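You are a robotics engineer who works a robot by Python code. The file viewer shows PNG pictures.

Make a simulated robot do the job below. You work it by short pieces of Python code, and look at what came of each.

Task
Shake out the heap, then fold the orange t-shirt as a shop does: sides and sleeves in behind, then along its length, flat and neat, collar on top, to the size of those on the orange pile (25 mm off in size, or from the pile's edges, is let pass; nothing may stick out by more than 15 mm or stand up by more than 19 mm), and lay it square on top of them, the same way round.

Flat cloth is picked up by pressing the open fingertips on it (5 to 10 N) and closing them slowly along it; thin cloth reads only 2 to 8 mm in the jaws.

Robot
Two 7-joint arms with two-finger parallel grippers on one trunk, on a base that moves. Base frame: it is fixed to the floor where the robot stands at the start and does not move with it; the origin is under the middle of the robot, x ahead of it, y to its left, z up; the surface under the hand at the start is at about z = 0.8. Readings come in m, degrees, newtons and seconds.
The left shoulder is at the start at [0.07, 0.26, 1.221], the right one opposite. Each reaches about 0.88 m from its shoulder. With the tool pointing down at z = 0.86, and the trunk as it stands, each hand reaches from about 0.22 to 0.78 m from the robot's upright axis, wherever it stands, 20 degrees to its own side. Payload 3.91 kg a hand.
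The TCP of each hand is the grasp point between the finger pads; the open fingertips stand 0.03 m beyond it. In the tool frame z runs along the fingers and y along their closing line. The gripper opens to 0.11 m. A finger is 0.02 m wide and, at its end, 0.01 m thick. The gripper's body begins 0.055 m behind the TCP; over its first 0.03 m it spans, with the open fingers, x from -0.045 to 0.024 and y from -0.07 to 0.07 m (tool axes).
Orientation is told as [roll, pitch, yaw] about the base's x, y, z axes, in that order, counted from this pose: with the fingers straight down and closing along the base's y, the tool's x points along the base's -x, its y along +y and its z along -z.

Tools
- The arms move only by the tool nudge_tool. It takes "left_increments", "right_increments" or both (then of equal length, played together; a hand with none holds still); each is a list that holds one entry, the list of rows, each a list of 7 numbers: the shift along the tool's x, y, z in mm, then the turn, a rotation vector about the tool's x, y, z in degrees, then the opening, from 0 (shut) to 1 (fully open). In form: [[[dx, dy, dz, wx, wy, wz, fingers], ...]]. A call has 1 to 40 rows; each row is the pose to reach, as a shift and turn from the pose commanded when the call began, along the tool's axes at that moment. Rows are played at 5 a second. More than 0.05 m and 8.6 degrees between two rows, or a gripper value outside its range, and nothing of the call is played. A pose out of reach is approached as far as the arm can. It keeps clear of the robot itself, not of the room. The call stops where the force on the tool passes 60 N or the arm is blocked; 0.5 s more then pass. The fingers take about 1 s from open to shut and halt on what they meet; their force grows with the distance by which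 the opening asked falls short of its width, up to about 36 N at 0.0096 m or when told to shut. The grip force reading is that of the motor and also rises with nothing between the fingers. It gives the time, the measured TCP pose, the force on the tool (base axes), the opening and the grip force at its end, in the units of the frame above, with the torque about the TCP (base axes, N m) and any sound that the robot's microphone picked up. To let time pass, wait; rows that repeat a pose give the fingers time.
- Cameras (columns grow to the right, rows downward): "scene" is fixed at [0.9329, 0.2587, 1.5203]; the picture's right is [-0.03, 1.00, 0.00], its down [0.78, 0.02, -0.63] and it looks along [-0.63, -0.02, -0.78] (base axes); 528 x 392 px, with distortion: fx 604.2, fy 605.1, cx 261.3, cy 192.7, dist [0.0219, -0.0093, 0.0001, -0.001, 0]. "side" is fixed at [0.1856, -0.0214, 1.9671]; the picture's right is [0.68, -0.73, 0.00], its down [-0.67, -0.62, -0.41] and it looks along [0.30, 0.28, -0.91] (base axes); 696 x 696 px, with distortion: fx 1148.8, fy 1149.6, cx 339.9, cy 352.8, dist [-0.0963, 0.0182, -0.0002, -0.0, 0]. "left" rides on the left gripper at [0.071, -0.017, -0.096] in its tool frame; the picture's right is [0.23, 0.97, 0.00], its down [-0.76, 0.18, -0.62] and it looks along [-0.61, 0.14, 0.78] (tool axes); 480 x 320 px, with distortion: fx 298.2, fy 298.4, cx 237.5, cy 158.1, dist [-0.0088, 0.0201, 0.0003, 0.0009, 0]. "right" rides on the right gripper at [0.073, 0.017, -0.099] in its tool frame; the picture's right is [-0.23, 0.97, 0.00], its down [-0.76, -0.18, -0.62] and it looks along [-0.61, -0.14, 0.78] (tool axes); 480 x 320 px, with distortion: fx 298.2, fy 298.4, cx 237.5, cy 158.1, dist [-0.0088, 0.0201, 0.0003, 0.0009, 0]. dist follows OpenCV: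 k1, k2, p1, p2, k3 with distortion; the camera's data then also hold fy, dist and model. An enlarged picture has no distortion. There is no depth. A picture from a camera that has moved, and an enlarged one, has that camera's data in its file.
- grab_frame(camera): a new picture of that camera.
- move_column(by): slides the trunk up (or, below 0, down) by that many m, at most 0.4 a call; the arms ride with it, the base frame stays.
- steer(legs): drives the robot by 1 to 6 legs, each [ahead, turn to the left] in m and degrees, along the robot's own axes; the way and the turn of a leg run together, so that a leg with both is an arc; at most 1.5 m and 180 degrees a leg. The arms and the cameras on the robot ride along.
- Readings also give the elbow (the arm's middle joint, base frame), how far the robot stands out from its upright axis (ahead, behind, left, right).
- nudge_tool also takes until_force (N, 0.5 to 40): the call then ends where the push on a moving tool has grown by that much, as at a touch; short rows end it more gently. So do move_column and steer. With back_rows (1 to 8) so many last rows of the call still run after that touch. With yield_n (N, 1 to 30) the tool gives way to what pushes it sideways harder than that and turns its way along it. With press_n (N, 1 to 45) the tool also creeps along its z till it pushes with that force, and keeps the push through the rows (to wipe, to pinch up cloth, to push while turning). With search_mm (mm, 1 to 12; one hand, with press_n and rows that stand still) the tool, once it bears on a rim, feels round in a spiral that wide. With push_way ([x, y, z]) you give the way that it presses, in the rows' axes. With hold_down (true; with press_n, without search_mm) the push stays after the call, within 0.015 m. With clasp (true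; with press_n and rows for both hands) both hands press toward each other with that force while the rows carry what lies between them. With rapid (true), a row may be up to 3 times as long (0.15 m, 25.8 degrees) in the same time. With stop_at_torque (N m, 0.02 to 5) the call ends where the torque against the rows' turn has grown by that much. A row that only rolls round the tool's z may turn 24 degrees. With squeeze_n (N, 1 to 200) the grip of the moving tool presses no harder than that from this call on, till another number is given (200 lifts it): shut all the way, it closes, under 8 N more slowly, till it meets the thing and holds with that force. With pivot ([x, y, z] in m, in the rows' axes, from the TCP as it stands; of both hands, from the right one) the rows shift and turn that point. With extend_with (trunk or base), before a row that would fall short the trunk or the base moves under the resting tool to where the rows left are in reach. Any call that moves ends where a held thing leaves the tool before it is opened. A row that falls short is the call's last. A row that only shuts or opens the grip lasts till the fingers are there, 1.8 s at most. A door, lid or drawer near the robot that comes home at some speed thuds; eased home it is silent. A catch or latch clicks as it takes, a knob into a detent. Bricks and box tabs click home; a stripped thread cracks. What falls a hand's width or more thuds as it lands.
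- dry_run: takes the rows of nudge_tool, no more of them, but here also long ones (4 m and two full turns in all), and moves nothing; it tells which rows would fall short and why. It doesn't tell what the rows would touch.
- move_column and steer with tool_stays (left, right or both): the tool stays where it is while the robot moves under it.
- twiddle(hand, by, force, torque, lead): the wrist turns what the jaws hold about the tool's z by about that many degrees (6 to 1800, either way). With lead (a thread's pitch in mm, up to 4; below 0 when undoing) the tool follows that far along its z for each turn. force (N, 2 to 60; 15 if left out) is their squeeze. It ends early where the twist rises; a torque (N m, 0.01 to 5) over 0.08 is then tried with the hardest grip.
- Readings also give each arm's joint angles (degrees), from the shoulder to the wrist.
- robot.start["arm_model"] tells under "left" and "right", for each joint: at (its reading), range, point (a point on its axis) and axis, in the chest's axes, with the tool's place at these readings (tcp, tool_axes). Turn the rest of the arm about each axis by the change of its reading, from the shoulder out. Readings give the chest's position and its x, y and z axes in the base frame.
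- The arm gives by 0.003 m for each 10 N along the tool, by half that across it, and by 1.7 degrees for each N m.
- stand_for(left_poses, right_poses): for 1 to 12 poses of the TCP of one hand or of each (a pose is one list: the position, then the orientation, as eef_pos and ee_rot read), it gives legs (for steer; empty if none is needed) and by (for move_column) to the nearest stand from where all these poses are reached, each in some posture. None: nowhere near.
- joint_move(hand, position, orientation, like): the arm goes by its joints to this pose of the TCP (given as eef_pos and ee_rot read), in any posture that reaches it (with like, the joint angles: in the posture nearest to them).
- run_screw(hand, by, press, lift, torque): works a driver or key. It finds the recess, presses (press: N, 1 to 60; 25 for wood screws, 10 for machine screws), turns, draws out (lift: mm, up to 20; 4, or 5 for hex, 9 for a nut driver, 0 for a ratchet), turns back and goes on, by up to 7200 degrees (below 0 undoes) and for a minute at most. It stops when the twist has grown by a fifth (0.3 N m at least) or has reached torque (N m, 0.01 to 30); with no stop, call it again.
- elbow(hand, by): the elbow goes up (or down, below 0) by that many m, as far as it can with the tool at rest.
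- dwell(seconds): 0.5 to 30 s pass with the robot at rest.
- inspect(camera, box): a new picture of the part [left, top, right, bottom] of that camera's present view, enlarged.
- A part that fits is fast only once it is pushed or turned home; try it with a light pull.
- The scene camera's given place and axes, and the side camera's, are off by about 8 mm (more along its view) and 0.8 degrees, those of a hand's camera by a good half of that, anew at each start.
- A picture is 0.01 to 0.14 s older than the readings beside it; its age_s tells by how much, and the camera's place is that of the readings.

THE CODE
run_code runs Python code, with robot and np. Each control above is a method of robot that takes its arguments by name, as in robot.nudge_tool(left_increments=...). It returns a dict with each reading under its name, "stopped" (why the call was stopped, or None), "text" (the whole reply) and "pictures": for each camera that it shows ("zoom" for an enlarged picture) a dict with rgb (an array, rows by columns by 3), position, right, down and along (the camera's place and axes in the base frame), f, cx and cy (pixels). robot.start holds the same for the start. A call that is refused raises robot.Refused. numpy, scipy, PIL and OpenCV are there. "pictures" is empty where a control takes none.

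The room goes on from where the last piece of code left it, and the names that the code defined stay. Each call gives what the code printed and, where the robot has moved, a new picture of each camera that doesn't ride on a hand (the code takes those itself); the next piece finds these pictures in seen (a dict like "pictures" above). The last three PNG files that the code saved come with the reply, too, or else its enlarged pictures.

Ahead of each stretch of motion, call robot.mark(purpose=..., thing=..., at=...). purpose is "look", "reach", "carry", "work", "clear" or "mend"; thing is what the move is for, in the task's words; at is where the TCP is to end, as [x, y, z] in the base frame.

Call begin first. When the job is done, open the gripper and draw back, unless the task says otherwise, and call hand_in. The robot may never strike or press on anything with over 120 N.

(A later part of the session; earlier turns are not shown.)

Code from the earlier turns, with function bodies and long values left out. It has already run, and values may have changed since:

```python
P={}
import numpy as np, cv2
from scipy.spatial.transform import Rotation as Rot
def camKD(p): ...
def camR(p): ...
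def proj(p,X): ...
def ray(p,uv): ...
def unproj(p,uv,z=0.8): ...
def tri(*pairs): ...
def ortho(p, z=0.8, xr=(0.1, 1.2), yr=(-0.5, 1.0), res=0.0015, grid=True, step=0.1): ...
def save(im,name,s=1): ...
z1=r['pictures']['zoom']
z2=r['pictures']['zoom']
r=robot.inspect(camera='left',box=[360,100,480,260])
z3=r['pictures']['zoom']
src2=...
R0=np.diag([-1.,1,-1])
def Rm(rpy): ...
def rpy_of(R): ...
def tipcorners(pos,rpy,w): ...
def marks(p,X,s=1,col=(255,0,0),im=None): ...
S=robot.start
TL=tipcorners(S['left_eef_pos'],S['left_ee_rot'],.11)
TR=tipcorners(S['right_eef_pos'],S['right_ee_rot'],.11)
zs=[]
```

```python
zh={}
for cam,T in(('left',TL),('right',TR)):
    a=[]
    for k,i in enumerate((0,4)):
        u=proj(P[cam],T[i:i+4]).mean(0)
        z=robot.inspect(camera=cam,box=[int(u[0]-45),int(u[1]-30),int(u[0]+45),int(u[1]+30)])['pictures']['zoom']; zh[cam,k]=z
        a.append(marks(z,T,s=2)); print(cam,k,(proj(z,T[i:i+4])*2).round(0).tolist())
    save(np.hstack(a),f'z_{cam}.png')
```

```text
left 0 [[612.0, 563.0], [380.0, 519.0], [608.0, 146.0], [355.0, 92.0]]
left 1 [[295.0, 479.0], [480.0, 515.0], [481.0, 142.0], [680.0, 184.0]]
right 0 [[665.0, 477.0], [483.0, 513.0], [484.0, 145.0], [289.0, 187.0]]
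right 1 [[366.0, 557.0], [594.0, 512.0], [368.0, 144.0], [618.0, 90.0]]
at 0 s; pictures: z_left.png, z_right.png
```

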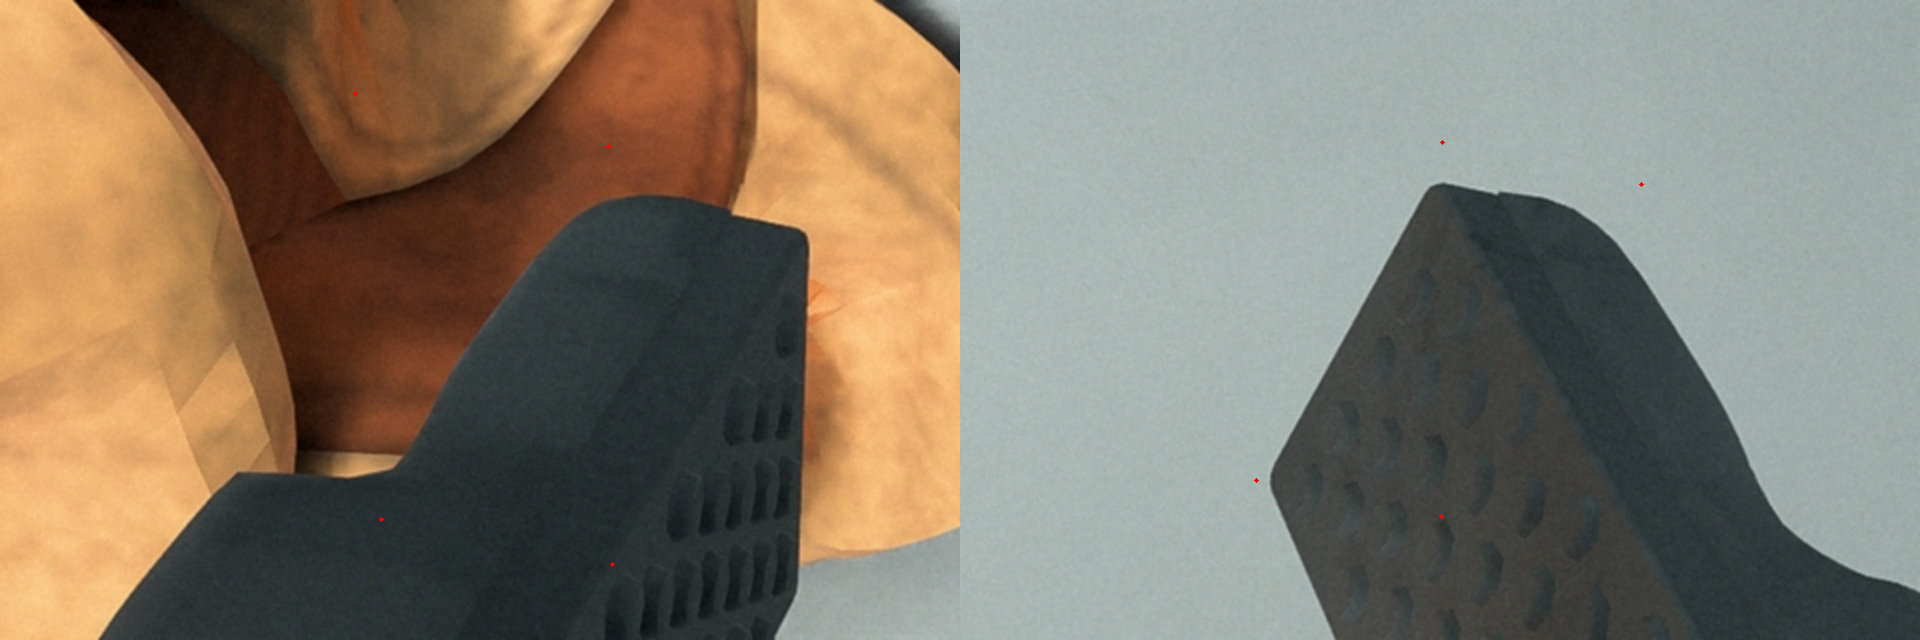

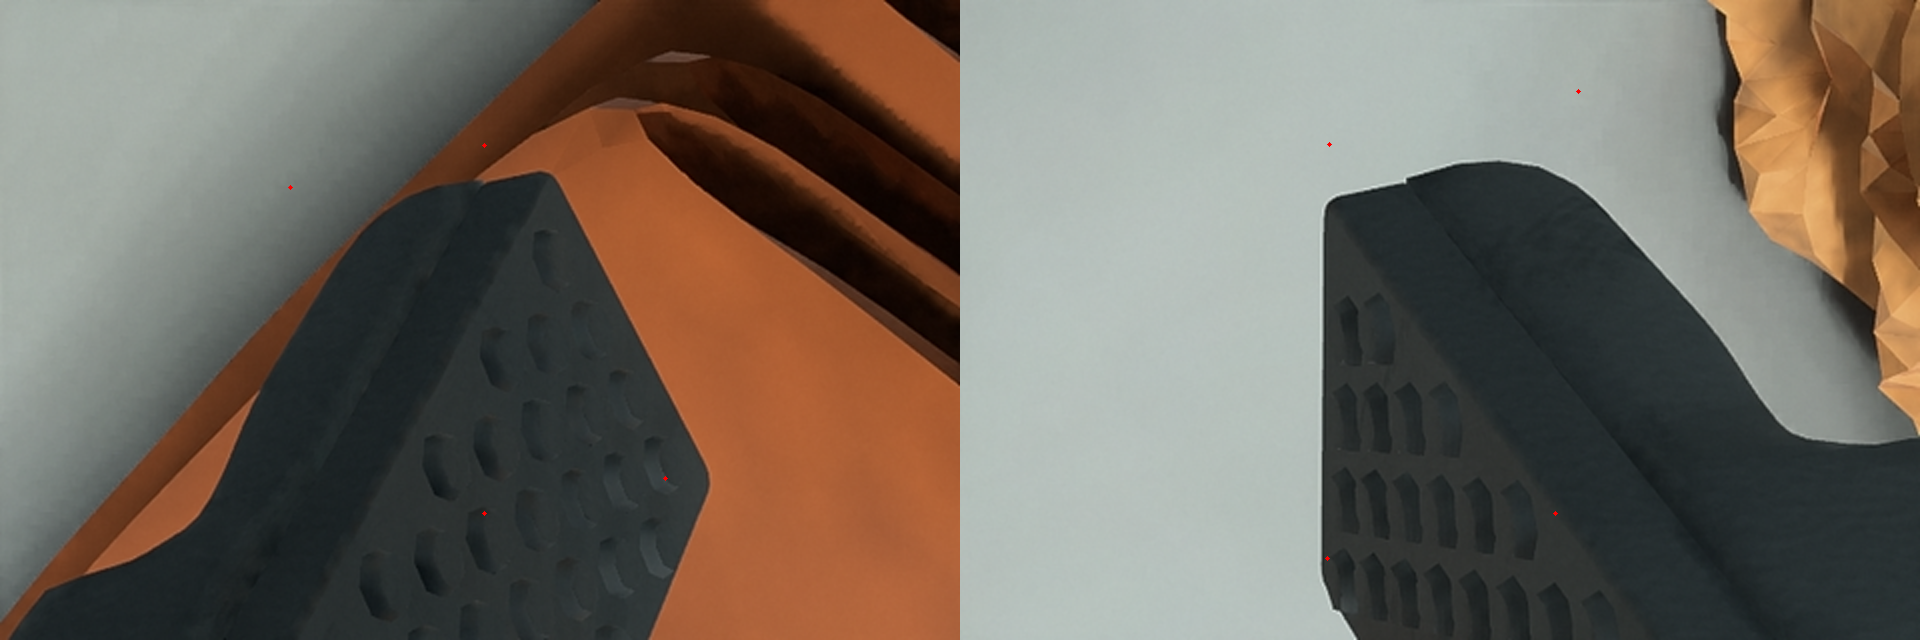

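```python
src3 = r'''
from scipy.optimize import least_squares
CAMS=['scene','side','left','right']
CAL={c:np.zeros(6) for c in CAMS}
def fix(p,cam,cal=None):
    d=(CAL if cal is None else cal)[cam]; R=camR(p); q=dict(p)
    q['position']=np.array(p['position'])+d[:3]@R
    Rn=Rot.from_rotvec(d[3:]).as_matrix()@R
    q['right'],q['down'],q['along']=Rn
    return q
OBS_K=[] # (cam,p,uv,X,sigma_m)
OBS_U=[] # list of [(cam,p,uv),...], optional z
OBS_L=[] # (cam,p,uv,line id)
TZ=[0.8,0.03]
def nop(p): return {k:v for k,v in p.items() if k!='rgb'}
def solve_cal(verbose=True):
    global CAL,TABLE
    nU=len(OBS_U)
    X0=[tri(*[(fix(p,c),uv) for c,p,uv in o])[0] for o in OBS_U]
    x0=np.r_[np.concatenate([CAL[c] for c in CAMS]),TZ[0],np.radians(23),0.344,1.10,0.56,np.ravel(X0)]
    def perp(q,uv,X):
        d=ray(q,uv)[0]; v=X-q['position']; e=v-d*(d@v); return camR(q)[:2]@e
    def f(x,parts=False):
        cal={c:x[6*i:6*i+6] for i,c in enumerate(CAMS)}; tz,th,u0,u1,v1=x[24:29]; U=x[29:].reshape(-1,3)
        r=[]
        for c in CAMS:
            k=1 if c in('scene','side') else .55
            r+=list(cal[c][:3]/(k*np.array([.006,.006,.01])))+list(cal[c][3:]/(k*np.radians(.6)))
        r.append((tz-TZ[0])/TZ[1])
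        a=[];b=[];l=[]
        for c,p,uv,X,s in OBS_K: a+=list(perp(fix(p,c,cal),uv,X)/s)
        for o,X in zip(OBS_U,U):
            for c,p,uv in o: b+=list(perp(fix(p,c,cal),uv,X)/.0012)
        for c,p,uv,i in OBS_L:
            X=unproj(fix(p,c,cal),uv,tz)[0]; u=X[0]*np.cos(th)+X[1]*np.sin(th); v=-X[0]*np.sin(th)+X[1]*np.cos(th)
            l.append(({'near':u-u0,'far':u-u1,'left':v-v1}[i])/.0015)
        if parts: return r,a,b,l
        return np.array(r+a+b+l)
    s=least_squares(f,x0,x_scale=0.01); x=s.x
    CAL={c:x[6*i:6*i+6] for i,c in enumerate(CAMS)}; TABLE=x[24:29]
    if verbose:
        for c in CAMS: print(c,(CAL[c][:3]*1000).round(1),np.degrees(CAL[c][3:]).round(2))
        print('table z,th,u0,u1,v1',x[24].round(4),np.degrees(x[25]).round(2),x[26:29].round(4)); print(x[29:].reshape(-1,3).round(4))
        for q in f(x,True): print(np.round(q,1))
def edgept(p,a,b,n=200):
    # strongest step along pixel segment a->b
    from scipy.ndimage import map_coordinates,gaussian_filter1d
    g=p['rgb'].astype(float).mean(2); t=np.linspace(0,1,n)[:,None]; q=np.array(a)*(1-t)+np.array(b)*t
    v=gaussian_filter1d(map_coordinates(g,[q[:,1],q[:,0]],order=1,mode='nearest'),4); i=np.argmax(abs(np.gradient(v))[5:-5])+5
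    return q[i]
'''
open('helpers.py','a').write(src3); exec(src3)
def tp(st,h,v): return np.array(st[h+'_eef_pos'])+Rm(st[h+'_ee_rot'])@np.array(v)
c0,c2,c4,c6=[-.009,-.055,.03],[.009,-.055,.03],[-.009,.055,.03],[.009,.055,.03]
h2=lambda u:(np.array(u)+.5)/2-.5
OBS_K[:]=[('left',nop(zh['left',0]),h2([797,595]),tp(S,'left',c0),.0005),('left',nop(zh['left',0]),h2([808,232]),tp(S,'left',c2),.0005),
('left',nop(zh['left',1]),h2([309,478]),tp(S,'left',c4),.0005),('left',nop(zh['left',1]),h2([474,181]),tp(S,'left',c6),.0005),
('right',nop(zh['right',0]),h2([712,480]),tp(S,'right',c0),.0005),('right',nop(zh['right',0]),h2([550,170]),tp(S,'right',c2),.0005),
('right',nop(zh['right',1]),h2([362,575]),tp(S,'right',c4),.0005),('right',nop(zh['right',1]),h2([365,198]),tp(S,'right',c6),.0005),
('scene',nop(zs[1]),h2([195,500]),tp(S,'left',c0),.001),('scene',nop(zs[1]),h2([876,527]),tp(S,'left',c4),.001),('scene',nop(zs[1]),h2([850,446]),tp(S,'left',c6),.001),
('scene',nop(zs[2]),h2([45,556]),tp(S,'right',c0),.001),('scene',nop(zs[2]),h2([78,467]),tp(S,'right',c2),.001),('scene',nop(zs[2]),h2([755,582]),tp(S,'right',c4),.001),
('side',nop(zs[0]),[425,502],tp(S,'left',[0,-.064,.028]),.0015)]
OBS_U[:]=[[('side',nop(P['side']),[246.5,387]),('scene',nop(P['scene']),[341,256.5]),('left',nop(P['left']),[130.5,52.5])]]
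OBS_L[:]=[]
for x in(20,120,220,340): 
    y=545+x*150/385; OBS_L.append(('side',nop(P['side']),edgept(P['side'],[x,y-10],[x,y+10]),'near'))
for x in(280,400,550,680):
    y=(x-250)*120/445; OBS_L.append(('side',nop(P['side']),edgept(P['side'],[x,y-7],[x,y+10]),'far'))
OBS_L.append(('side',nop(P['side']),edgept(P['side'],[35,15],[60,15]),'left'))
for x in(10,60,260,340,440):
    y=228-x*137/472; OBS_L.append(('scene',nop(P['scene']),edgept(P['scene'],[x,y-8],[x,y+8]),'near'))
OBS_L.append(('scene',nop(zs[1]),h2([850,298]),'left'));OBS_L.append(('scene',nop(zs[1]),h2([1030,484]),'left'))
for y in(10,60,110):
    x=122-y*1.0; OBS_L.append(('right',nop(P['right']),edgept(P['right'],[max(x-10,0),y],[x+10,y]),'near'))
for y in(130,170,210):
    x=479-(y-120)*.36; OBS_L.append(('left',nop(P['left']),edgept(P['left'],[x-12,y],[x+2,y]),'left'))
print([np.round(o[2],1).tolist() for o in OBS_L])
solve_cal()
```

```text
[[20.0, 549.6], [120.0, 585.3], [220.0, 624.3], [340.0, 682.3], [280.0, 7.5], [400.0, 39.4], [550.0, 79.6], [680.0, 116.3], [45.6, 15.0], [10.0, 224.5], [60.0, 209.8], [260.0, 151.6], [340.0, 128.5], [440.0, 99.4], [424.8, 148.8], [514.8, 241.8], [111.3, 10.0], [63.3, 60.0], [14.6, 110.0], [476.6, 130.0], [461.7, 170.0], [447.5, 210.0]]
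scene [ -5.7  -5.3 -12.7] [-0.37 -1.02  0.91]
side [ 5.4 -5.  24.9] [0.49 0.14 0.49]
left [ -4.8  -0.1 -11.6] [ 0.01 -0.12  0.  ]
right [-1.  -0.1 -3.9] [-0.15  0.12  0.12]
table z,th,u0,u1,v1 0.8011 24.28 [0.3343 1.0838 0.5752]
[[0.4652 0.3706 0.8175]]
[-1.  -0.9 -1.3 -0.6 -1.7  1.5  0.9 -0.8  2.5  0.8  0.2  0.8 -1.4 -0.
 -2.1  0.  -0.4  0.  -0.3 -0.  -0.7 -0.4  0.4  0.4  0. ]
[-0.1 -1.  -0.2  0.9  0.4 -0.8 -0.3  0.9 -0.4 -0.7  0.3  1.1  0.1 -0.8
  0.1  0.6  0.2 -0.  -0.6 -0.4 -0.4  0.2  0.3 -0.3  0.2  0.7 -1.3 -0.3
 -1.2 -1.3]
[ 0.2  0.5  1.   0.2 -0.6 -0.1]
[ 2.7  3.4  1.5 -7.8 -2.  -0.9  1.1  1.9  1.2  0.3  0.1 -0.3 -0.2 -0.2
 -0.3 -0.2  0.4  0.2 -0.1 -0.1 -0.4 -0.1]
at 0 s; pictures: none, as the robot has not moved
```

```python
del OBS_L[3]
solve_cal()
TH=TABLE[1]
U_=np.array([np.cos(TH),np.sin(TH),0]); V_=np.array([-np.sin(TH),np.cos(TH),0])
def uv_(X): X=np.asarray(X); return np.stack([X@U_,X@V_,X[...,2]],-1)
F={c:fix(P[c],c) for c in CAMS}
# bin's lower/upper edges as seen by three cameras, at trial heights
for z in(0.3,0.5,0.6,0.7,0.8,0.9):
    print(z,'side',uv_(unproj(F['side'],[[17,32],[35,0],[0,32],[22,0]],z))[:,1].round(3),'left',uv_(unproj(F['left'],[[479,147],[448,238]],z))[:,1].round(3),
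      'scene',uv_(unproj(fix(zs[1],'scene'),[h2([862,245]),h2([1055,445]),h2([925,175]),h2([955,222])],z))[:,:2].round(3).tolist())
```

```text
scene [ -3.5  -5.4 -12.6] [-0.36 -0.85  0.92]
side [-2.2 -4.4  8.5] [ 0.54 -0.34 -0.1 ]
left [ -4.4   0.  -11.6] [-0.03  0.01  0.03]
right [-1.3 -0.3 -3.8] [-0.07  0.02  0.12]
table z,th,u0,u1,v1 0.8019 24.33 [0.3349 1.0875 0.5724]
[[0.4651 0.3699 0.8171]]
[-0.6 -0.9 -1.3 -0.6 -1.4  1.5 -0.4 -0.7  0.8  0.9 -0.6 -0.2 -1.3  0.
 -2.1 -0.1  0.   0.1 -0.4 -0.1 -0.7 -0.2  0.1  0.4  0.1]
[-0.1 -1.  -0.2  0.9  0.5 -0.7 -0.3  0.9 -0.5 -0.8  0.2  1.   0.1 -0.9
  0.2  0.6  0.3 -0.1 -0.4 -0.4 -0.1  0.1  0.4 -0.3  0.4  0.6 -1.3 -0.3
 -0.4 -0.8]
[-0.2  0.1  0.5  0.4 -0.7 -0.2]
[ 1.2  0.9 -1.9 -0.1 -0.2  0.4 -0.   0.7  0.2 -0.  -0.3 -0.1 -0.  -0.2
 -0.1  0.2  0.1 -0.2  0.1 -0.3 -0.2]
0.3 side [0.895 0.895 0.925 0.919] left [1.004 1.02 ] scene [[-0.049, 1.094], [0.078, 1.094], [-0.076, 1.147], [-0.046, 1.14]]
0.5 side [0.776 0.777 0.803 0.797] left [0.837 0.849] scene [[0.115, 0.892], [0.221, 0.891], [0.092, 0.936], [0.117, 0.93]]
0.6 side [0.717 0.717 0.742 0.736] left [0.753 0.764] scene [[0.196, 0.791], [0.292, 0.79], [0.176, 0.831], [0.198, 0.825]]
0.7 side [0.657 0.658 0.68  0.676] left [0.67  0.678] scene [[0.278, 0.69], [0.364, 0.689], [0.26, 0.725], [0.279, 0.721]]
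0.8 side [0.598 0.598 0.619 0.615] left [0.586 0.593] scene [[0.36, 0.589], [0.435, 0.588], [0.344, 0.62], [0.361, 0.616]]
0.9 side [0.539 0.539 0.558 0.554] left [0.503 0.507] scene [[0.441, 0.488], [0.506, 0.487], [0.428, 0.514], [0.442, 0.511]]
at 0 s; pictures: none, as the robot has not moved
```

```python
src4 = r'''
from scipy.spatial.transform import Slerp, RotationSpline
from scipy.interpolate import PchipInterpolator, CubicSpline
TH=np.radians(24.33)
RT=Rot.from_euler('z',TH).as_matrix()
def B(p): return np.asarray(p,float)@RT.T      # table -> base
def T(p): return np.asarray(p,float)@RT        # base -> table
def ori(yaw=0,pitch=0,roll=0):
    # table-frame orientation; pitch>0 leans the fingers towards the hand's ahead
    return Rot.from_euler('ZYX',[yaw,-pitch,roll],degrees=True).as_matrix()@R0
def lean(R,az,ang):
    # lean the fingers by ang towards table azimuth az
    a=np.radians(az); return Rot.from_rotvec(np.radians(ang)*np.array([np.sin(a),-np.cos(a),0])).as_matrix()@R
ST={}; GRIP={'left':1.,'right':1.}
def upd(r):
    ST.update({k:v for k,v in r.items() if k not in('pictures',)}); return r
def pose(h): return T(ST[h+'_eef_pos']), RT.T@Rm(ST[h+'_ee_rot'])
def show(r=None):
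    if r is not None: print('stopped:',r['stopped'])
    for h in('left','right'):
        p,R=pose(h); e=Rot.from_matrix(R@R0.T).as_euler('ZYX',degrees=True)*[1,-1,1]
        print(h,p.round(4),'ypr',e.round(1),'w',ST[h+'_grip_width'],'gf',ST[h+'_gripper_force'],'F',T(ST[h+'_wrist_force']).round(1),'elb',T(ST[h+'_elbow']).round(2),'q',ST[h+'_joint angles'])
    b=ST['robot x, y, heading']; print('t',ST['time'],'base',T([b[0],b[1],0])[:2].round(3),round(b[2]-np.degrees(TH),1),'chest z',ST['chest position'][2])
def track(h,wps,start=None):
    # wps: list of (n_rows,pos,R,grip); None keeps the last value. Smooth through the waypoints.
    p,R=pose(h) if start is None else start; g=GRIP[h]
    ts=[0];ps=[p];Rs=[R];gs=[g]
    for n,pp,RR,gg in wps:
        ts.append(ts[-1]+n); ps.append(ps[-1] if pp is None else np.asarray(pp,float)); Rs.append(Rs[-1] if RR is None else RR); gs.append(gs[-1] if gg is None else gg)
    t=np.arange(1,ts[-1]+1)
    pos=PchipInterpolator(ts,np.array(ps))(t)
    rot=Slerp(ts,Rot.from_matrix(np.array(Rs)))(t).as_matrix()
    return [(a,b,float(c)) for a,b,c in zip(pos,rot,np.interp(t,ts,gs))]
def rows_of(h,tr,start=None):
    p,R=pose(h) if start is None else start
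    return [[*((a-p)@R*1000).tolist(),*Rot.from_matrix(R.T@b).as_rotvec(degrees=True).tolist(),float(np.clip(c,0,1))] for a,b,c in tr]
def stepmax(h,tr):
    p,R=pose(h); d=0;a=0
    for q,Q,_ in tr:
        d=max(d,np.linalg.norm(q-p)); a=max(a,np.degrees(Rot.from_matrix(R.T@Q).magnitude())); p,R=q,Q
    return round(d,4),round(a,2)
def play(L=None,R=None,dry=False,quiet=False,**kw):
    tr={h:t for h,t in(('left',L),('right',R)) if t is not None}
    n=max(len(t) for t in tr.values())
    tr={h:list(t)+[t[-1]]*(n-len(t)) for h,t in tr.items()}
    a={h+'_increments':[rows_of(h,t)] for h,t in tr.items()}
    if dry:
        print('rows',n,{h:stepmax(h,t) for h,t in tr.items()}); r=robot.dry_run(**a); print(r['text']); return r
    r=upd(robot.nudge_tool(**a,**kw))
    for h,t in tr.items(): GRIP[h]=t[-1][2]
    if not quiet: show(r)
    return r
def go(L=None,R=None,**kw):
    return play(None if L is None else track('left',L),None if R is None else track('right',R),**kw)
def mark(purpose,thing,at): robot.mark(purpose=purpose,thing=thing,at=B(at).round(3).tolist())
def tcam(p,cam):
    q=fix(p,cam)
    for k in('position','right','down','along'): q[k]=T(q[k])
    q['raw']=nop(p); return q
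def cam(c): return tcam(robot.grab_frame(camera=c)['pictures'][c],c)
def zoom(c,box): return tcam(robot.inspect(camera=c,box=[int(v) for v in box])['pictures']['zoom'],c)
ZT=0.802
def top(p,z=None,xr=(0.25,1.15),yr=(-0.4,0.65),res=0.001,**k): return ortho(p,ZT+0.004 if z is None else z,xr,yr,res,**k)
'''
open('helpers.py','a').write(src4); exec(src4)
upd(robot.start); show()
mark('reach','heap',[0.575,0.146,0.9])
r=upd(robot.steer(legs=[[0.10,24.33]])); show(r); print(r['text'])
```

```text
left [0.5664 0.278  1.0515] ypr [-24.3  -0.    0. ] w 0.11 gf 0.1 F [0. 0. 0.] elb [0.41 0.44 1.41] q [-25.5, 124.4, 14.7, 118.4, -61.9, 19.9, 135.6]
right [ 0.4198 -0.1784  1.0361] ypr [-24.2  -0.1  -0.1] w 0.11 gf 0.1 F [0. 0. 0.] elb [ 0.26 -0.3   1.45] q [131.0, -10.1, -131.7, 103.8, -33.9, 29.2, -156.8]
t 0.0 base [-0.002  0.   ] -24.3 chest z 1.221
stopped: None
left [0.5013 0.4613 1.0519] ypr [-0.5 -0.   0. ] w 0.11 gf 0.1 F [-0.1 -0.4  0.1] elb [0.29 0.54 1.41] q [-25.5, 124.4, 14.7, 118.5, -61.9, 19.9, 135.7]
right [ 0.5518 -0.0148  1.0362] ypr [-0.3 -0.  -0.1] w 0.11 gf 0.0 F [ 0.1  0.2 -0.1] elb [ 0.46 -0.2   1.45] q [131.0, -10.2, -131.7, 103.8, -34.0, 29.2, -156.8]
t 2.3 base [ 0.1   -0.019] -0.5 chest z 1.221
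time: 2.3
left_eef_pos: [0.2667, 0.6269, 1.0519]
left_ee_rot: [0.0, 0.0, 23.8]
left_wrist_force: [0.1, -0.4, 0.1]
left_moment: [0.04, 0.01, 0.0]
left_grip_width: 0.11
left_gripper_force: 0.1
left_joint angles: [-25.5, 124.4, 14.7, 118.5, -61.9, 19.9, 135.7]
left_elbow: [0.042, 0.617, 1.407]
right_eef_pos: [0.5089, 0.2139, 1.0362]
right_ee_rot: [-0.1, 0.0, 24.0]
right_wrist_force: [0.0, 0.2, -0.1]
right_moment: [-0.02, -0.01, -0.01]
right_grip_width: 0.11
right_gripper_force: 0.0
right_joint angles: [131.0, -10.2, -131.7, 103.8, -34.0, 29.2, -156.8]
right_elbow: [0.496, 0.01, 1.447]
trunk travel left (down, up): [-0.731, 0.209]
robot x, y, heading: [0.0985, 0.024, 23.8]
stands out: [0.51, 0.28, 0.65, 0.33]
chest position: [0.0965, 0.02, 1.221]
chest axes: [[0.9146, 0.4043, 0.0003], [-0.4043, 0.9146, 0.0002], [-0.0002, -0.0003, 1.0]]
at 2 s; pictures: scene, side
```

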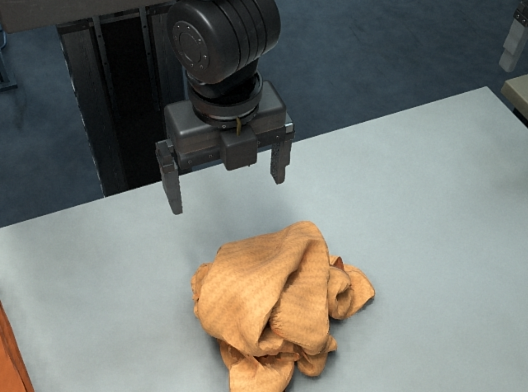

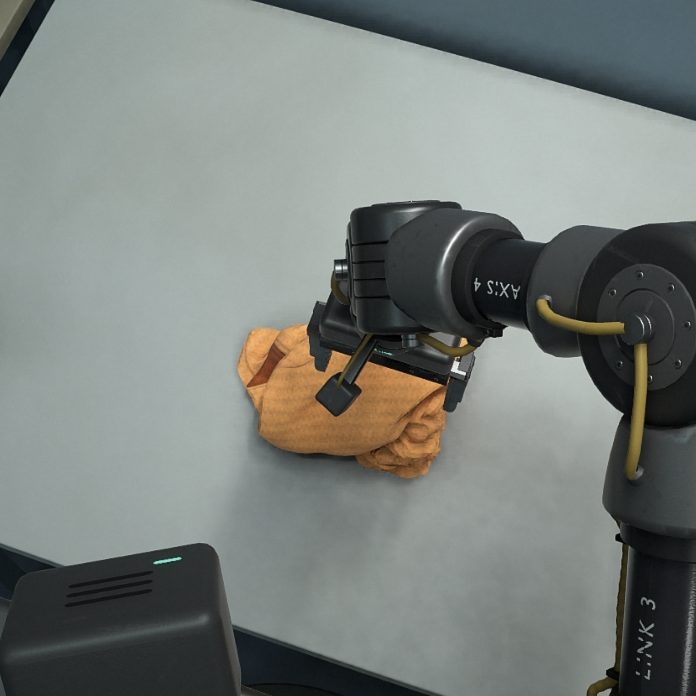

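```python
S1=dict(ST)
zc1=[robot.inspect(camera='side',box=b)['pictures']['zoom'] for b in([280,280,396,396],[390,320,506,436])]
zc1.append(robot.inspect(camera='scene',box=[140,110,310,236])['pictures']['zoom'])
L=track('left',[(8,[0.51,0.17,1.0],ori(0),0.6)])
R=track('right',[(10,[0.43,-0.40,1.17],ori(0,-8),1.0)])
play(L,R,dry=True)
mark('look','orange pile and heap',[0.43,-0.40,1.17])
play(L,R)
pl=cam('left'); pr=cam('right')
save(pl['rgb'],'l.png',2); save(pr['rgb'],'r.png',2)
save(top(pr,z=0.83,xr=(0.3,1.0),yr=(-0.8,-0.1)),'o.png')
```

```text
rows 10 {'left': (np.float64(0.037), np.float64(0.07)), 'right': (np.float64(0.0426), np.float64(0.8))}
left hand would fall short: row 6, 7, 8, 9, 10 (row 6: joint 7 at its end (1 is at the shoulder); short by 0.037 m and 0.0 degrees; another posture of the arm reaches the last pose; with extend_with the robot looks for a place from which the rows are in reach)
right hand would fall short: row 6, 7, 8, 9, 10 (row 6: joint 7 at its end (1 is at the shoulder); short by 0.009 m and 0.0 degrees; another posture of the arm reaches the last pose; with extend_with the robot looks for a place from which the rows are in reach)
stopped: None
left [0.5068 0.2794 1.0198] ypr [-0.3 -0.  -0.1] w 0.077 gf 0.0 F [0.2 0.  0.1] elb [0.41 0.46 1.41] q [-47.2, 140.8, 40.2, 132.4, -54.7, 11.3, 172.5]
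right [ 0.4812 -0.2369  1.114 ] ypr [-0.4 -4.7 -0.2] w 0.11 gf 0.1 F [ 0.1 -0.2  0.1] elb [ 0.38 -0.41  1.51] q [146.8, 23.3, -136.8, 131.3, -43.6, 32.2, -172.2]
t 4.8 base [ 0.1   -0.019] -0.5 chest z 1.2204
at 5 s; pictures: scene, side, l.png, r.png, o.png
```

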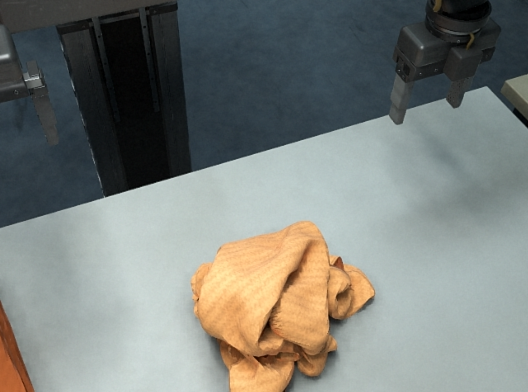

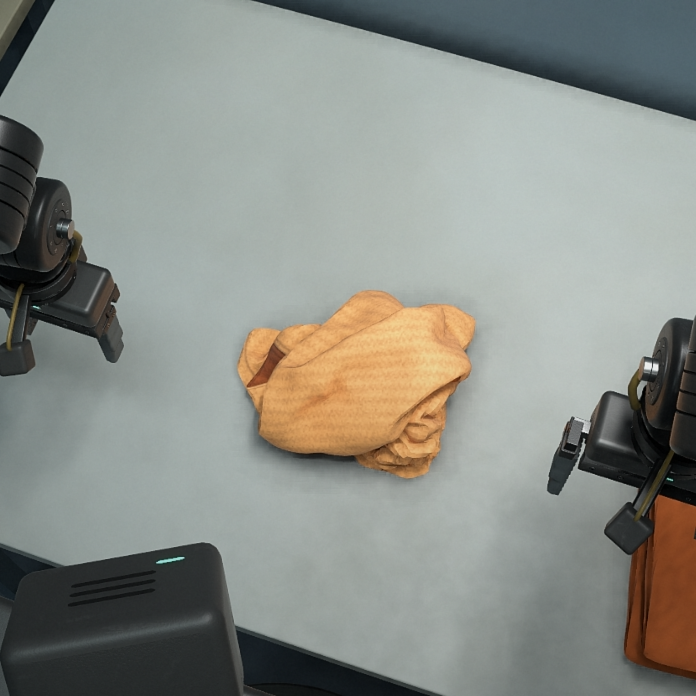

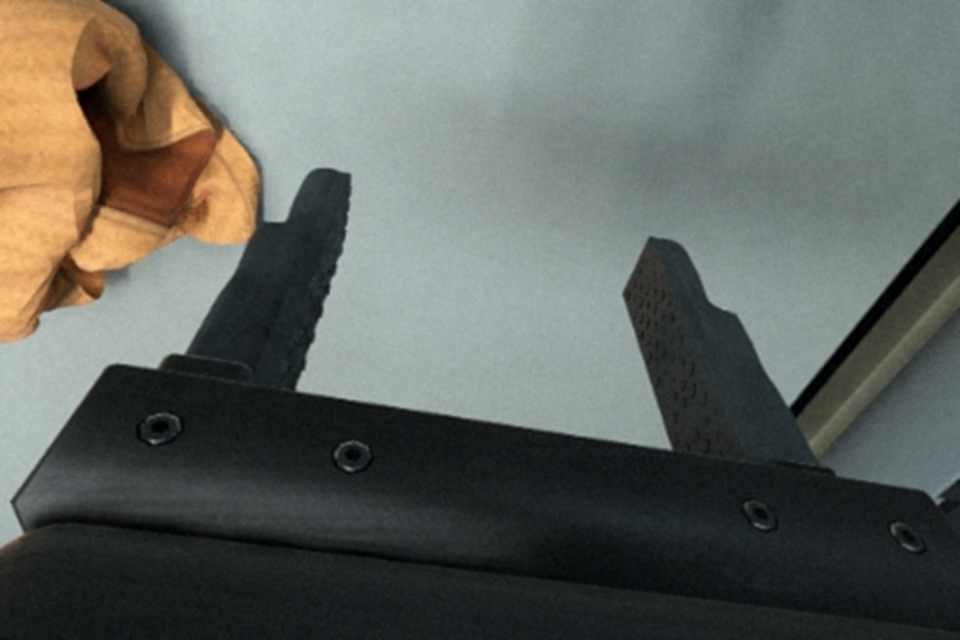

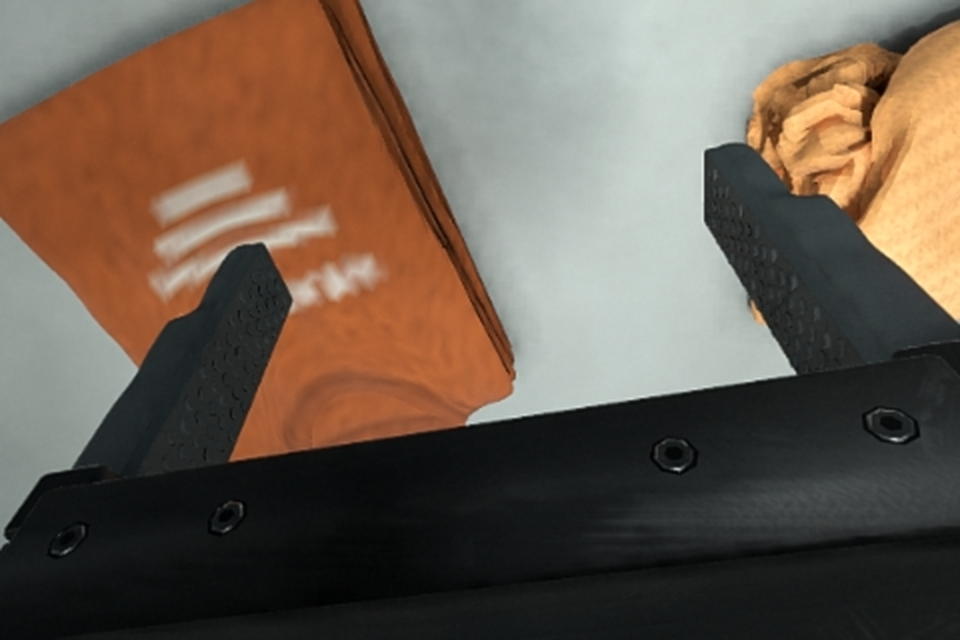

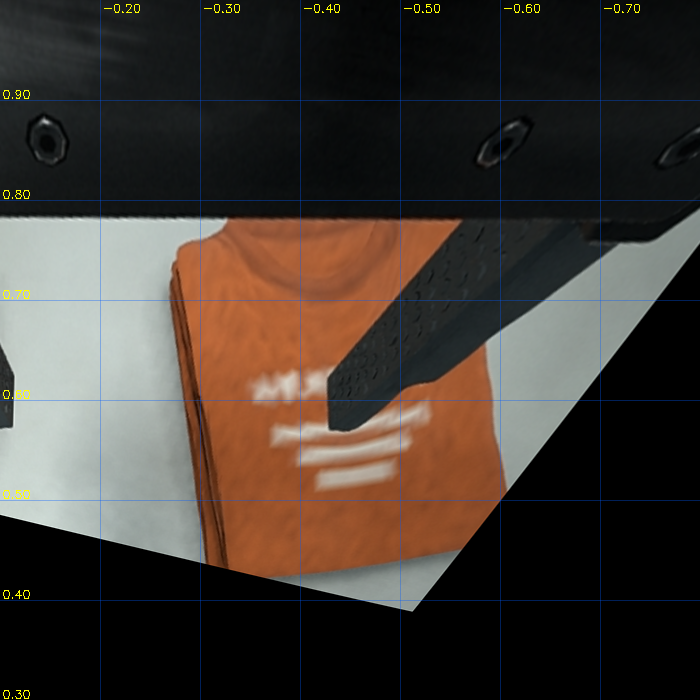

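```python
src5 = r'''
AM=robot.start['arm_model']
def _rod(a,t):
    K=np.array([[0,-a[2],a[1]],[a[2],0,-a[0]],[-a[1],a[0],0]]); return np.eye(3)+np.sin(t)*K+(1-np.cos(t))*K@K
_M={h:dict(at=np.array(AM[h]['at']),ax=np.array(AM[h]['axis'])/np.linalg.norm(AM[h]['axis'],axis=1,keepdims=True),pt=np.array(AM[h]['point']),tcp=np.array(AM[h]['tcp']),R=np.array(AM[h]['tool_axes']).T,lim=np.array(AM[h]['range'])) for h in('left','right')}
def fk(h,q):
    m=_M[h]; R=np.eye(3); t=np.zeros(3); pts=[];axs=[]
    for i in range(7):
        pts.append(R@m['pt'][i]+t); axs.append(R@m['ax'][i])
        Ri=_rod(m['ax'][i],np.radians(q[i]-m['at'][i])); t=t+R@(m['pt'][i]-Ri@m['pt'][i]); R=R@Ri
    return R@m['tcp']+t,R@m['R'],np.array(pts),np.array(axs)
def chest(base=None):
    if base is None: return T(ST['chest position']),RT.T@np.array(ST['chest axes']).T
    return np.array([base[0],base[1],base[3]]),Rot.from_euler('z',base[2],degrees=True).as_matrix()
def ik(h,p,R,q0,base=None,margin=3,it=60,center=0.):
    c,C=chest(base); p=C.T@(np.asarray(p)-c); R=C.T@R; q=np.array(q0,float); lim=_M[h]['lim']; lo=lim[:,0]+margin; hi=lim[:,1]-margin
    for k in range(it):
        a,A,pts,axs=fk(h,q); e=np.r_[p-a,0.3*Rot.from_matrix(R@A.T).as_rotvec()]
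        if np.linalg.norm(e)<3e-4 and (center==0 or k>it-5): break
        J=np.r_[np.cross(axs,a-pts).T,0.3*axs.T]; free=np.ones(7)
        for _ in range(3):
            Jf=J*free; Ji=Jf.T@np.linalg.inv(Jf@Jf.T+1e-4*np.eye(6)); dq=np.degrees(Ji@e)
            if center and k<it-8:
                s=(q-lim.mean(1))/(np.diff(lim)[:,0]/2); dq+=(np.diag(free)-Ji@Jf)@(-center*s**5)
            bad=((q+dq<lo)&(dq<0)|(q+dq>hi)&(dq>0))&(free>0)&((q<=lo+1e-6)|(q>=hi-1e-6))
            if not bad.any(): break
            free[bad]=0
        dq*=min(1,15/max(abs(dq).max(),1e-9)); q=np.clip(q+dq,lo,hi)
    a,A,pts,axs=fk(h,q); err=np.linalg.norm(np.r_[p-a,0.3*Rot.from_matrix(R@A.T).as_rotvec()])
    return q,err,c+C@pts[3]
def iks(h,p,R,base=None,n=30,seed=0):
    rg=np.random.default_rng(seed); lim=_M[h]['lim']; out=[]
    for i in range(n):
        q,e,el=ik(h,p,R,rg.uniform(lim[:,0],lim[:,1]),base,center=20,it=80)
        if e<1e-3 and not any(abs(q-o[0]).max()<20 for o in out): out.append((q,el))
    return out
def ok(L=None,R=None,pr=True):
    r=play(L,R,dry=True); return 'fall short' not in r['text'] or 'no row' in r['text'].lower()
'''
open('helpers.py','a').write(src5); exec(src5)
np.set_printoptions(suppress=True,linewidth=160)
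for h in('left','right'):
    c,C=chest(); a,A,pts,_=fk(h,ST[h+'_joint angles']); print(h,(c+C@a).round(4),pose(h)[0].round(4))
    print('zero pose',fk(h,[0,0,0,0,0,0,0])[2].round(3).tolist(),fk(h,[0]*7)[1].round(2).tolist())
for yaw in(-90,-45,0,45,90,180):
    print('yaw',yaw)
    for q,el in iks('left',[0.576,0.146,0.84],ori(yaw)): print('  L',q.round(0),el.round(2))
    for q,el in iks('right',[0.576,-0.186,0.84],ori(-yaw)): print('  R',q.round(0),el.round(2))
```

```text
left [0.5067 0.279  1.0202] [0.5068 0.2794 1.0198]
zero pose [[0.07, 0.188, 0.0], [0.07, 0.26, 0.0], [0.07, 0.26, -0.113], [0.101, 0.26, -0.378], [0.07, 0.26, -0.61], [0.07, 0.26, -0.688], [0.07, 0.26, -0.743]] [[-1.0, 0.0, 0.0], [0.0, 1.0, 0.0], [-0.0, 0.0, -1.0]]
right [ 0.4813 -0.2373  1.1141] [ 0.4812 -0.2369  1.114 ]
zero pose [[0.07, -0.188, 0.0], [0.07, -0.26, -0.0], [0.07, -0.26, -0.114], [0.101, -0.26, -0.378], [0.07, -0.26, -0.611], [0.07, -0.26, -0.688], [0.07, -0.26, -0.743]] [[-1.0, 0.0, 0.0], [0.0, 1.0, -0.0], [-0.0, -0.0, -1.0]]
yaw -90
  L [  89.   23. -113.  104.  -67.   -7.   80.] [0.53 0.36 1.2 ]
  R [  89.   21. -113.  103.  -67.   -6.   80.] [ 0.53 -0.39  1.2 ]
yaw -45
  L [  88.   23. -112.  104.  -68.   -7.  125.] [0.53 0.36 1.2 ]
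  R [  88.   21. -112.  102.  -68.   -7.  125.] [ 0.53 -0.4   1.2 ]
yaw 0
  L [  85.   24. -107.  103.  -73.   -9.  169.] [0.53 0.36 1.18]
  R [  85.   22. -107.  102.  -73.   -8.  169.] [ 0.52 -0.4   1.18]
yaw 45
  L [  91.   22. -117.  104.  -64.   -6. -144.] [0.53 0.35 1.21]
  R [  91.   20. -117.  103.  -64.   -5. -144.] [ 0.53 -0.39  1.21]
yaw 90
  L [  89.   23. -114.  104.  -67.   -7.  -99.] [0.53 0.35 1.2 ]
  R [  89.   21. -114.  103.  -66.   -6. -100.] [ 0.53 -0.39  1.2 ]
yaw 180
  L [  89.   23. -113.  104.  -67.   -7.  -10.] [0.53 0.35 1.2 ]
  R [  89.   21. -113.  103.  -67.   -6.  -10.] [ 0.53 -0.39  1.2 ]
at 5 s; pictures: none, as the robot has not moved
```

```python
S2=dict(ST)
za=zoom('left',[10,15,160,150]); zb=zoom('right',[110,150,275,235])
zc2=[robot.inspect(camera='side',box=b)['pictures']['zoom'] for b in([50,270,166,386],[520,400,636,516])]
save(za['rgb'],'z1.png',2.5); save(zb['rgb'],'z2.png',2.5)
TL=tipcorners(S2['left_eef_pos'],S2['left_ee_rot'],S2['left_grip_width']); TR=tipcorners(S2['right_eef_pos'],S2['right_ee_rot'],.11)
TR1=tipcorners(S1['right_eef_pos'],S1['right_ee_rot'],.11)
save(np.vstack([np.hstack([marks(fix(z,'side'),np.r_[TL,TR]) for z in zc2]),np.hstack([marks(fix(z,'side'),TR1) for z in zc1[:2]])]),'z3.png')
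```

```text
at 5 s; pictures: z1.png, z2.png, z3.png
```

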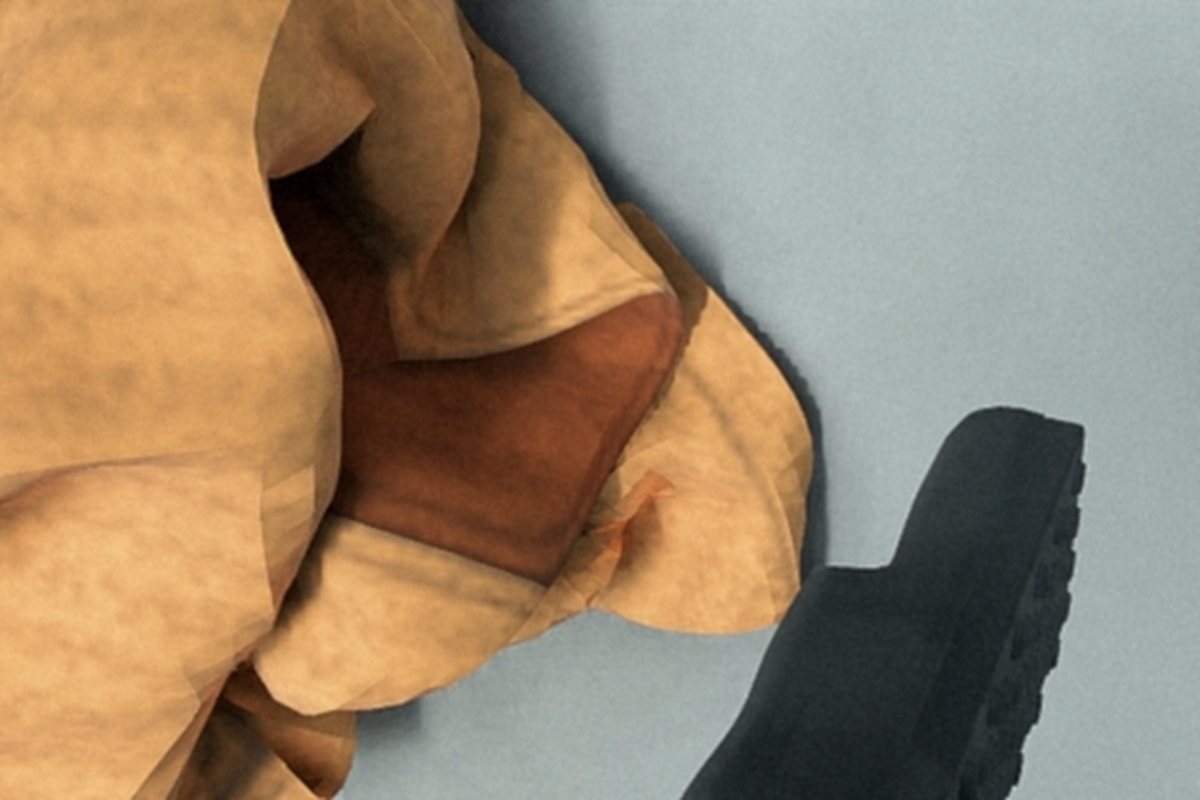

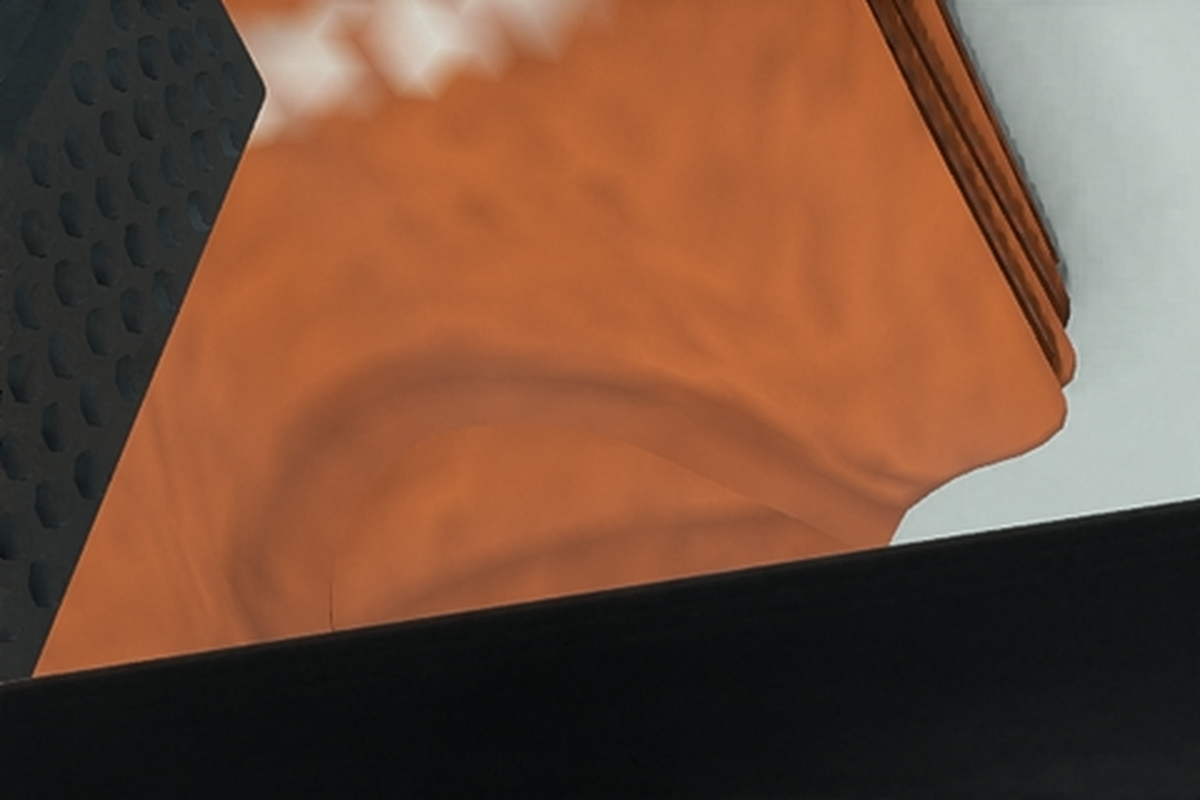

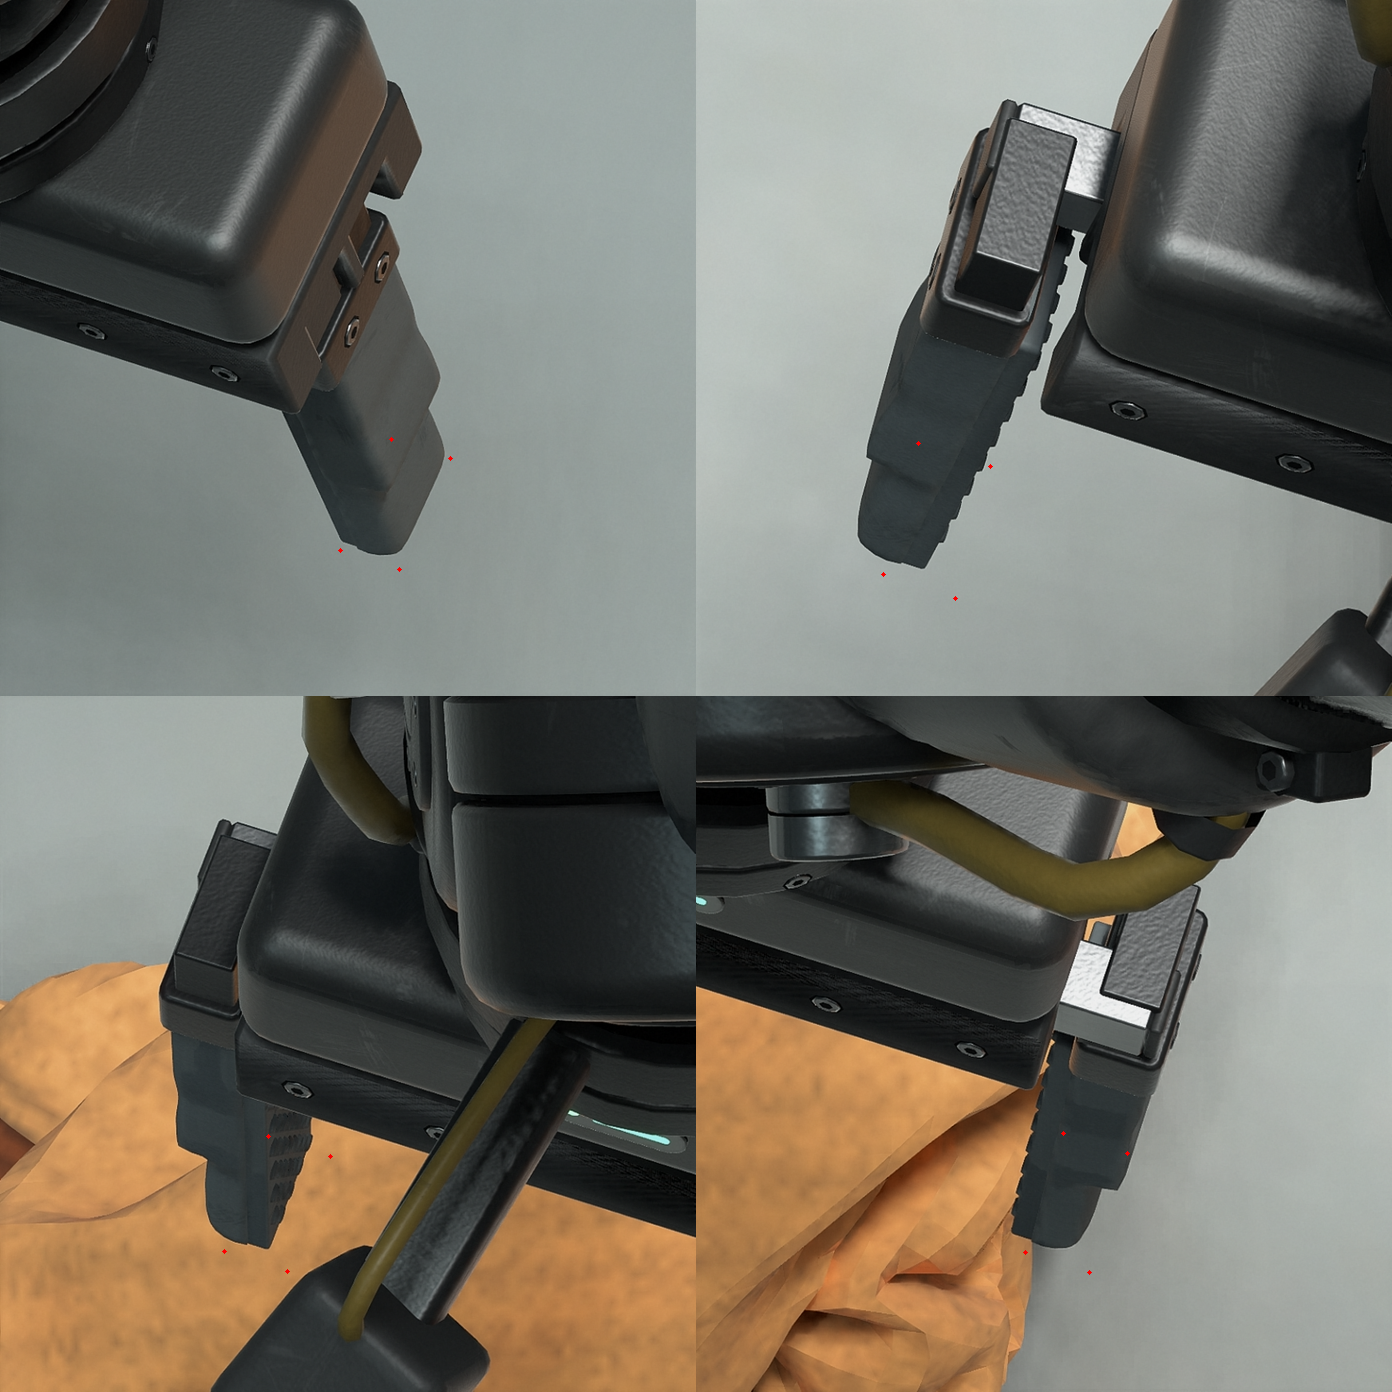

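```python
w=S2['left_grip_width']/2
OBS_K+= [('side',nop(zc2[0]),[342,543],tp(S2,'left',[.009,-w,.03]),.001),('side',nop(zc2[1]),[228,568],tp(S2,'right',c6),.001),
 ('side',nop(zc1[0]),[268,552],tp(S1,'right',c6),.001),('side',nop(zc1[1]),[316,537],tp(S1,'right',c2),.001)]
zsd=robot.inspect(camera='side',box=[225,305,341,421])['pictures']['zoom']
OBS_U[0]=[('side',nop(zsd),np.array([168,640])/1.3),('scene',nop(P['scene']),[341,256.5]),('left',nop(P['left']),[130.5,52.5]),('left',za['raw'],np.array([667,293])/2.5)]
OBS_U.append([('side',nop(zsd),np.array([380,295])/1.3),('left',za['raw'],np.array([548,586])/2.5)])
ps=seen['side']; 
for y in(20,60,90):
    x=54-y*.57; OBS_L.append(('side',nop(ps),edgept(ps,[max(0,x-5),y],[x+10,y]),'left'))
solve_cal()
for o in OBS_U: print(tri(*[(tcam(p,c),u) for c,p,u in o]))
sd=cam('side')
save(top(sd,z=0.83,xr=(0.45,0.8),yr=(-0.12,0.25),res=0.0004,step=0.05),'o.png')
```

```text
scene [ -4.6  -6.5 -12.8] [-0.27 -0.92  0.92]
side [-0.9 -2.4 -0.9] [ 0.49 -0.38 -0.22]
left [ -4.5   0.3 -11.8] [-0.11 -0.03 -0.01]
right [-0.8  0.  -3.9] [-0.21  0.18  0.12]
table z,th,u0,u1,v1 0.7991 24.33 [0.3333 1.0928 0.5752]
[[0.4652 0.3694 0.8155]
 [0.5176 0.3756 0.8384]]
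[-0.8 -1.1 -1.3 -0.4 -1.5  1.5 -0.1 -0.4 -0.1  0.8 -0.6 -0.4 -1.4  0.1 -2.1 -0.3 -0.1 -0.  -0.3  0.  -0.7 -0.6  0.5  0.4 -0. ]
[ 0.  -0.9 -0.1  1.   0.4 -0.7 -0.4  0.9 -0.3 -0.7  0.3  1.1  0.1 -0.8  0.1  0.6  0.4 -0.2 -0.4 -0.5 -0.1  0.1  0.5 -0.4  0.4  0.5 -1.2 -0.4 -0.9 -1.1 -0.3
 -0.6  0.7  0.2  1.1  1.3 -0.7  0. ]
[-1.2 -0.1 -0.1  0.8 -0.8 -0.4 -0.3  0.2 -0.  -0.6 -0.2 -0.5]
[ 1.3  0.7 -2.3  0.3 -0.1  0.2 -0.4  0.2  0.  -0.2 -0.3 -0.1  0.  -0.3 -0.2  0.6  0.3 -0.1  0.1 -0.4 -0.4  0.4  0.2  0.4]
(array([0.57607811, 0.14495786, 0.81543345]), [0.0014467606336633374, 0.0009922150179929798, 0.001081279703197278, 0.00048425241987329424])
(array([0.62647941, 0.12904305, 0.83829418]), [0.0006864065945649906, 0.0006864065945647987])
at 5 s; pictures: o.png
```

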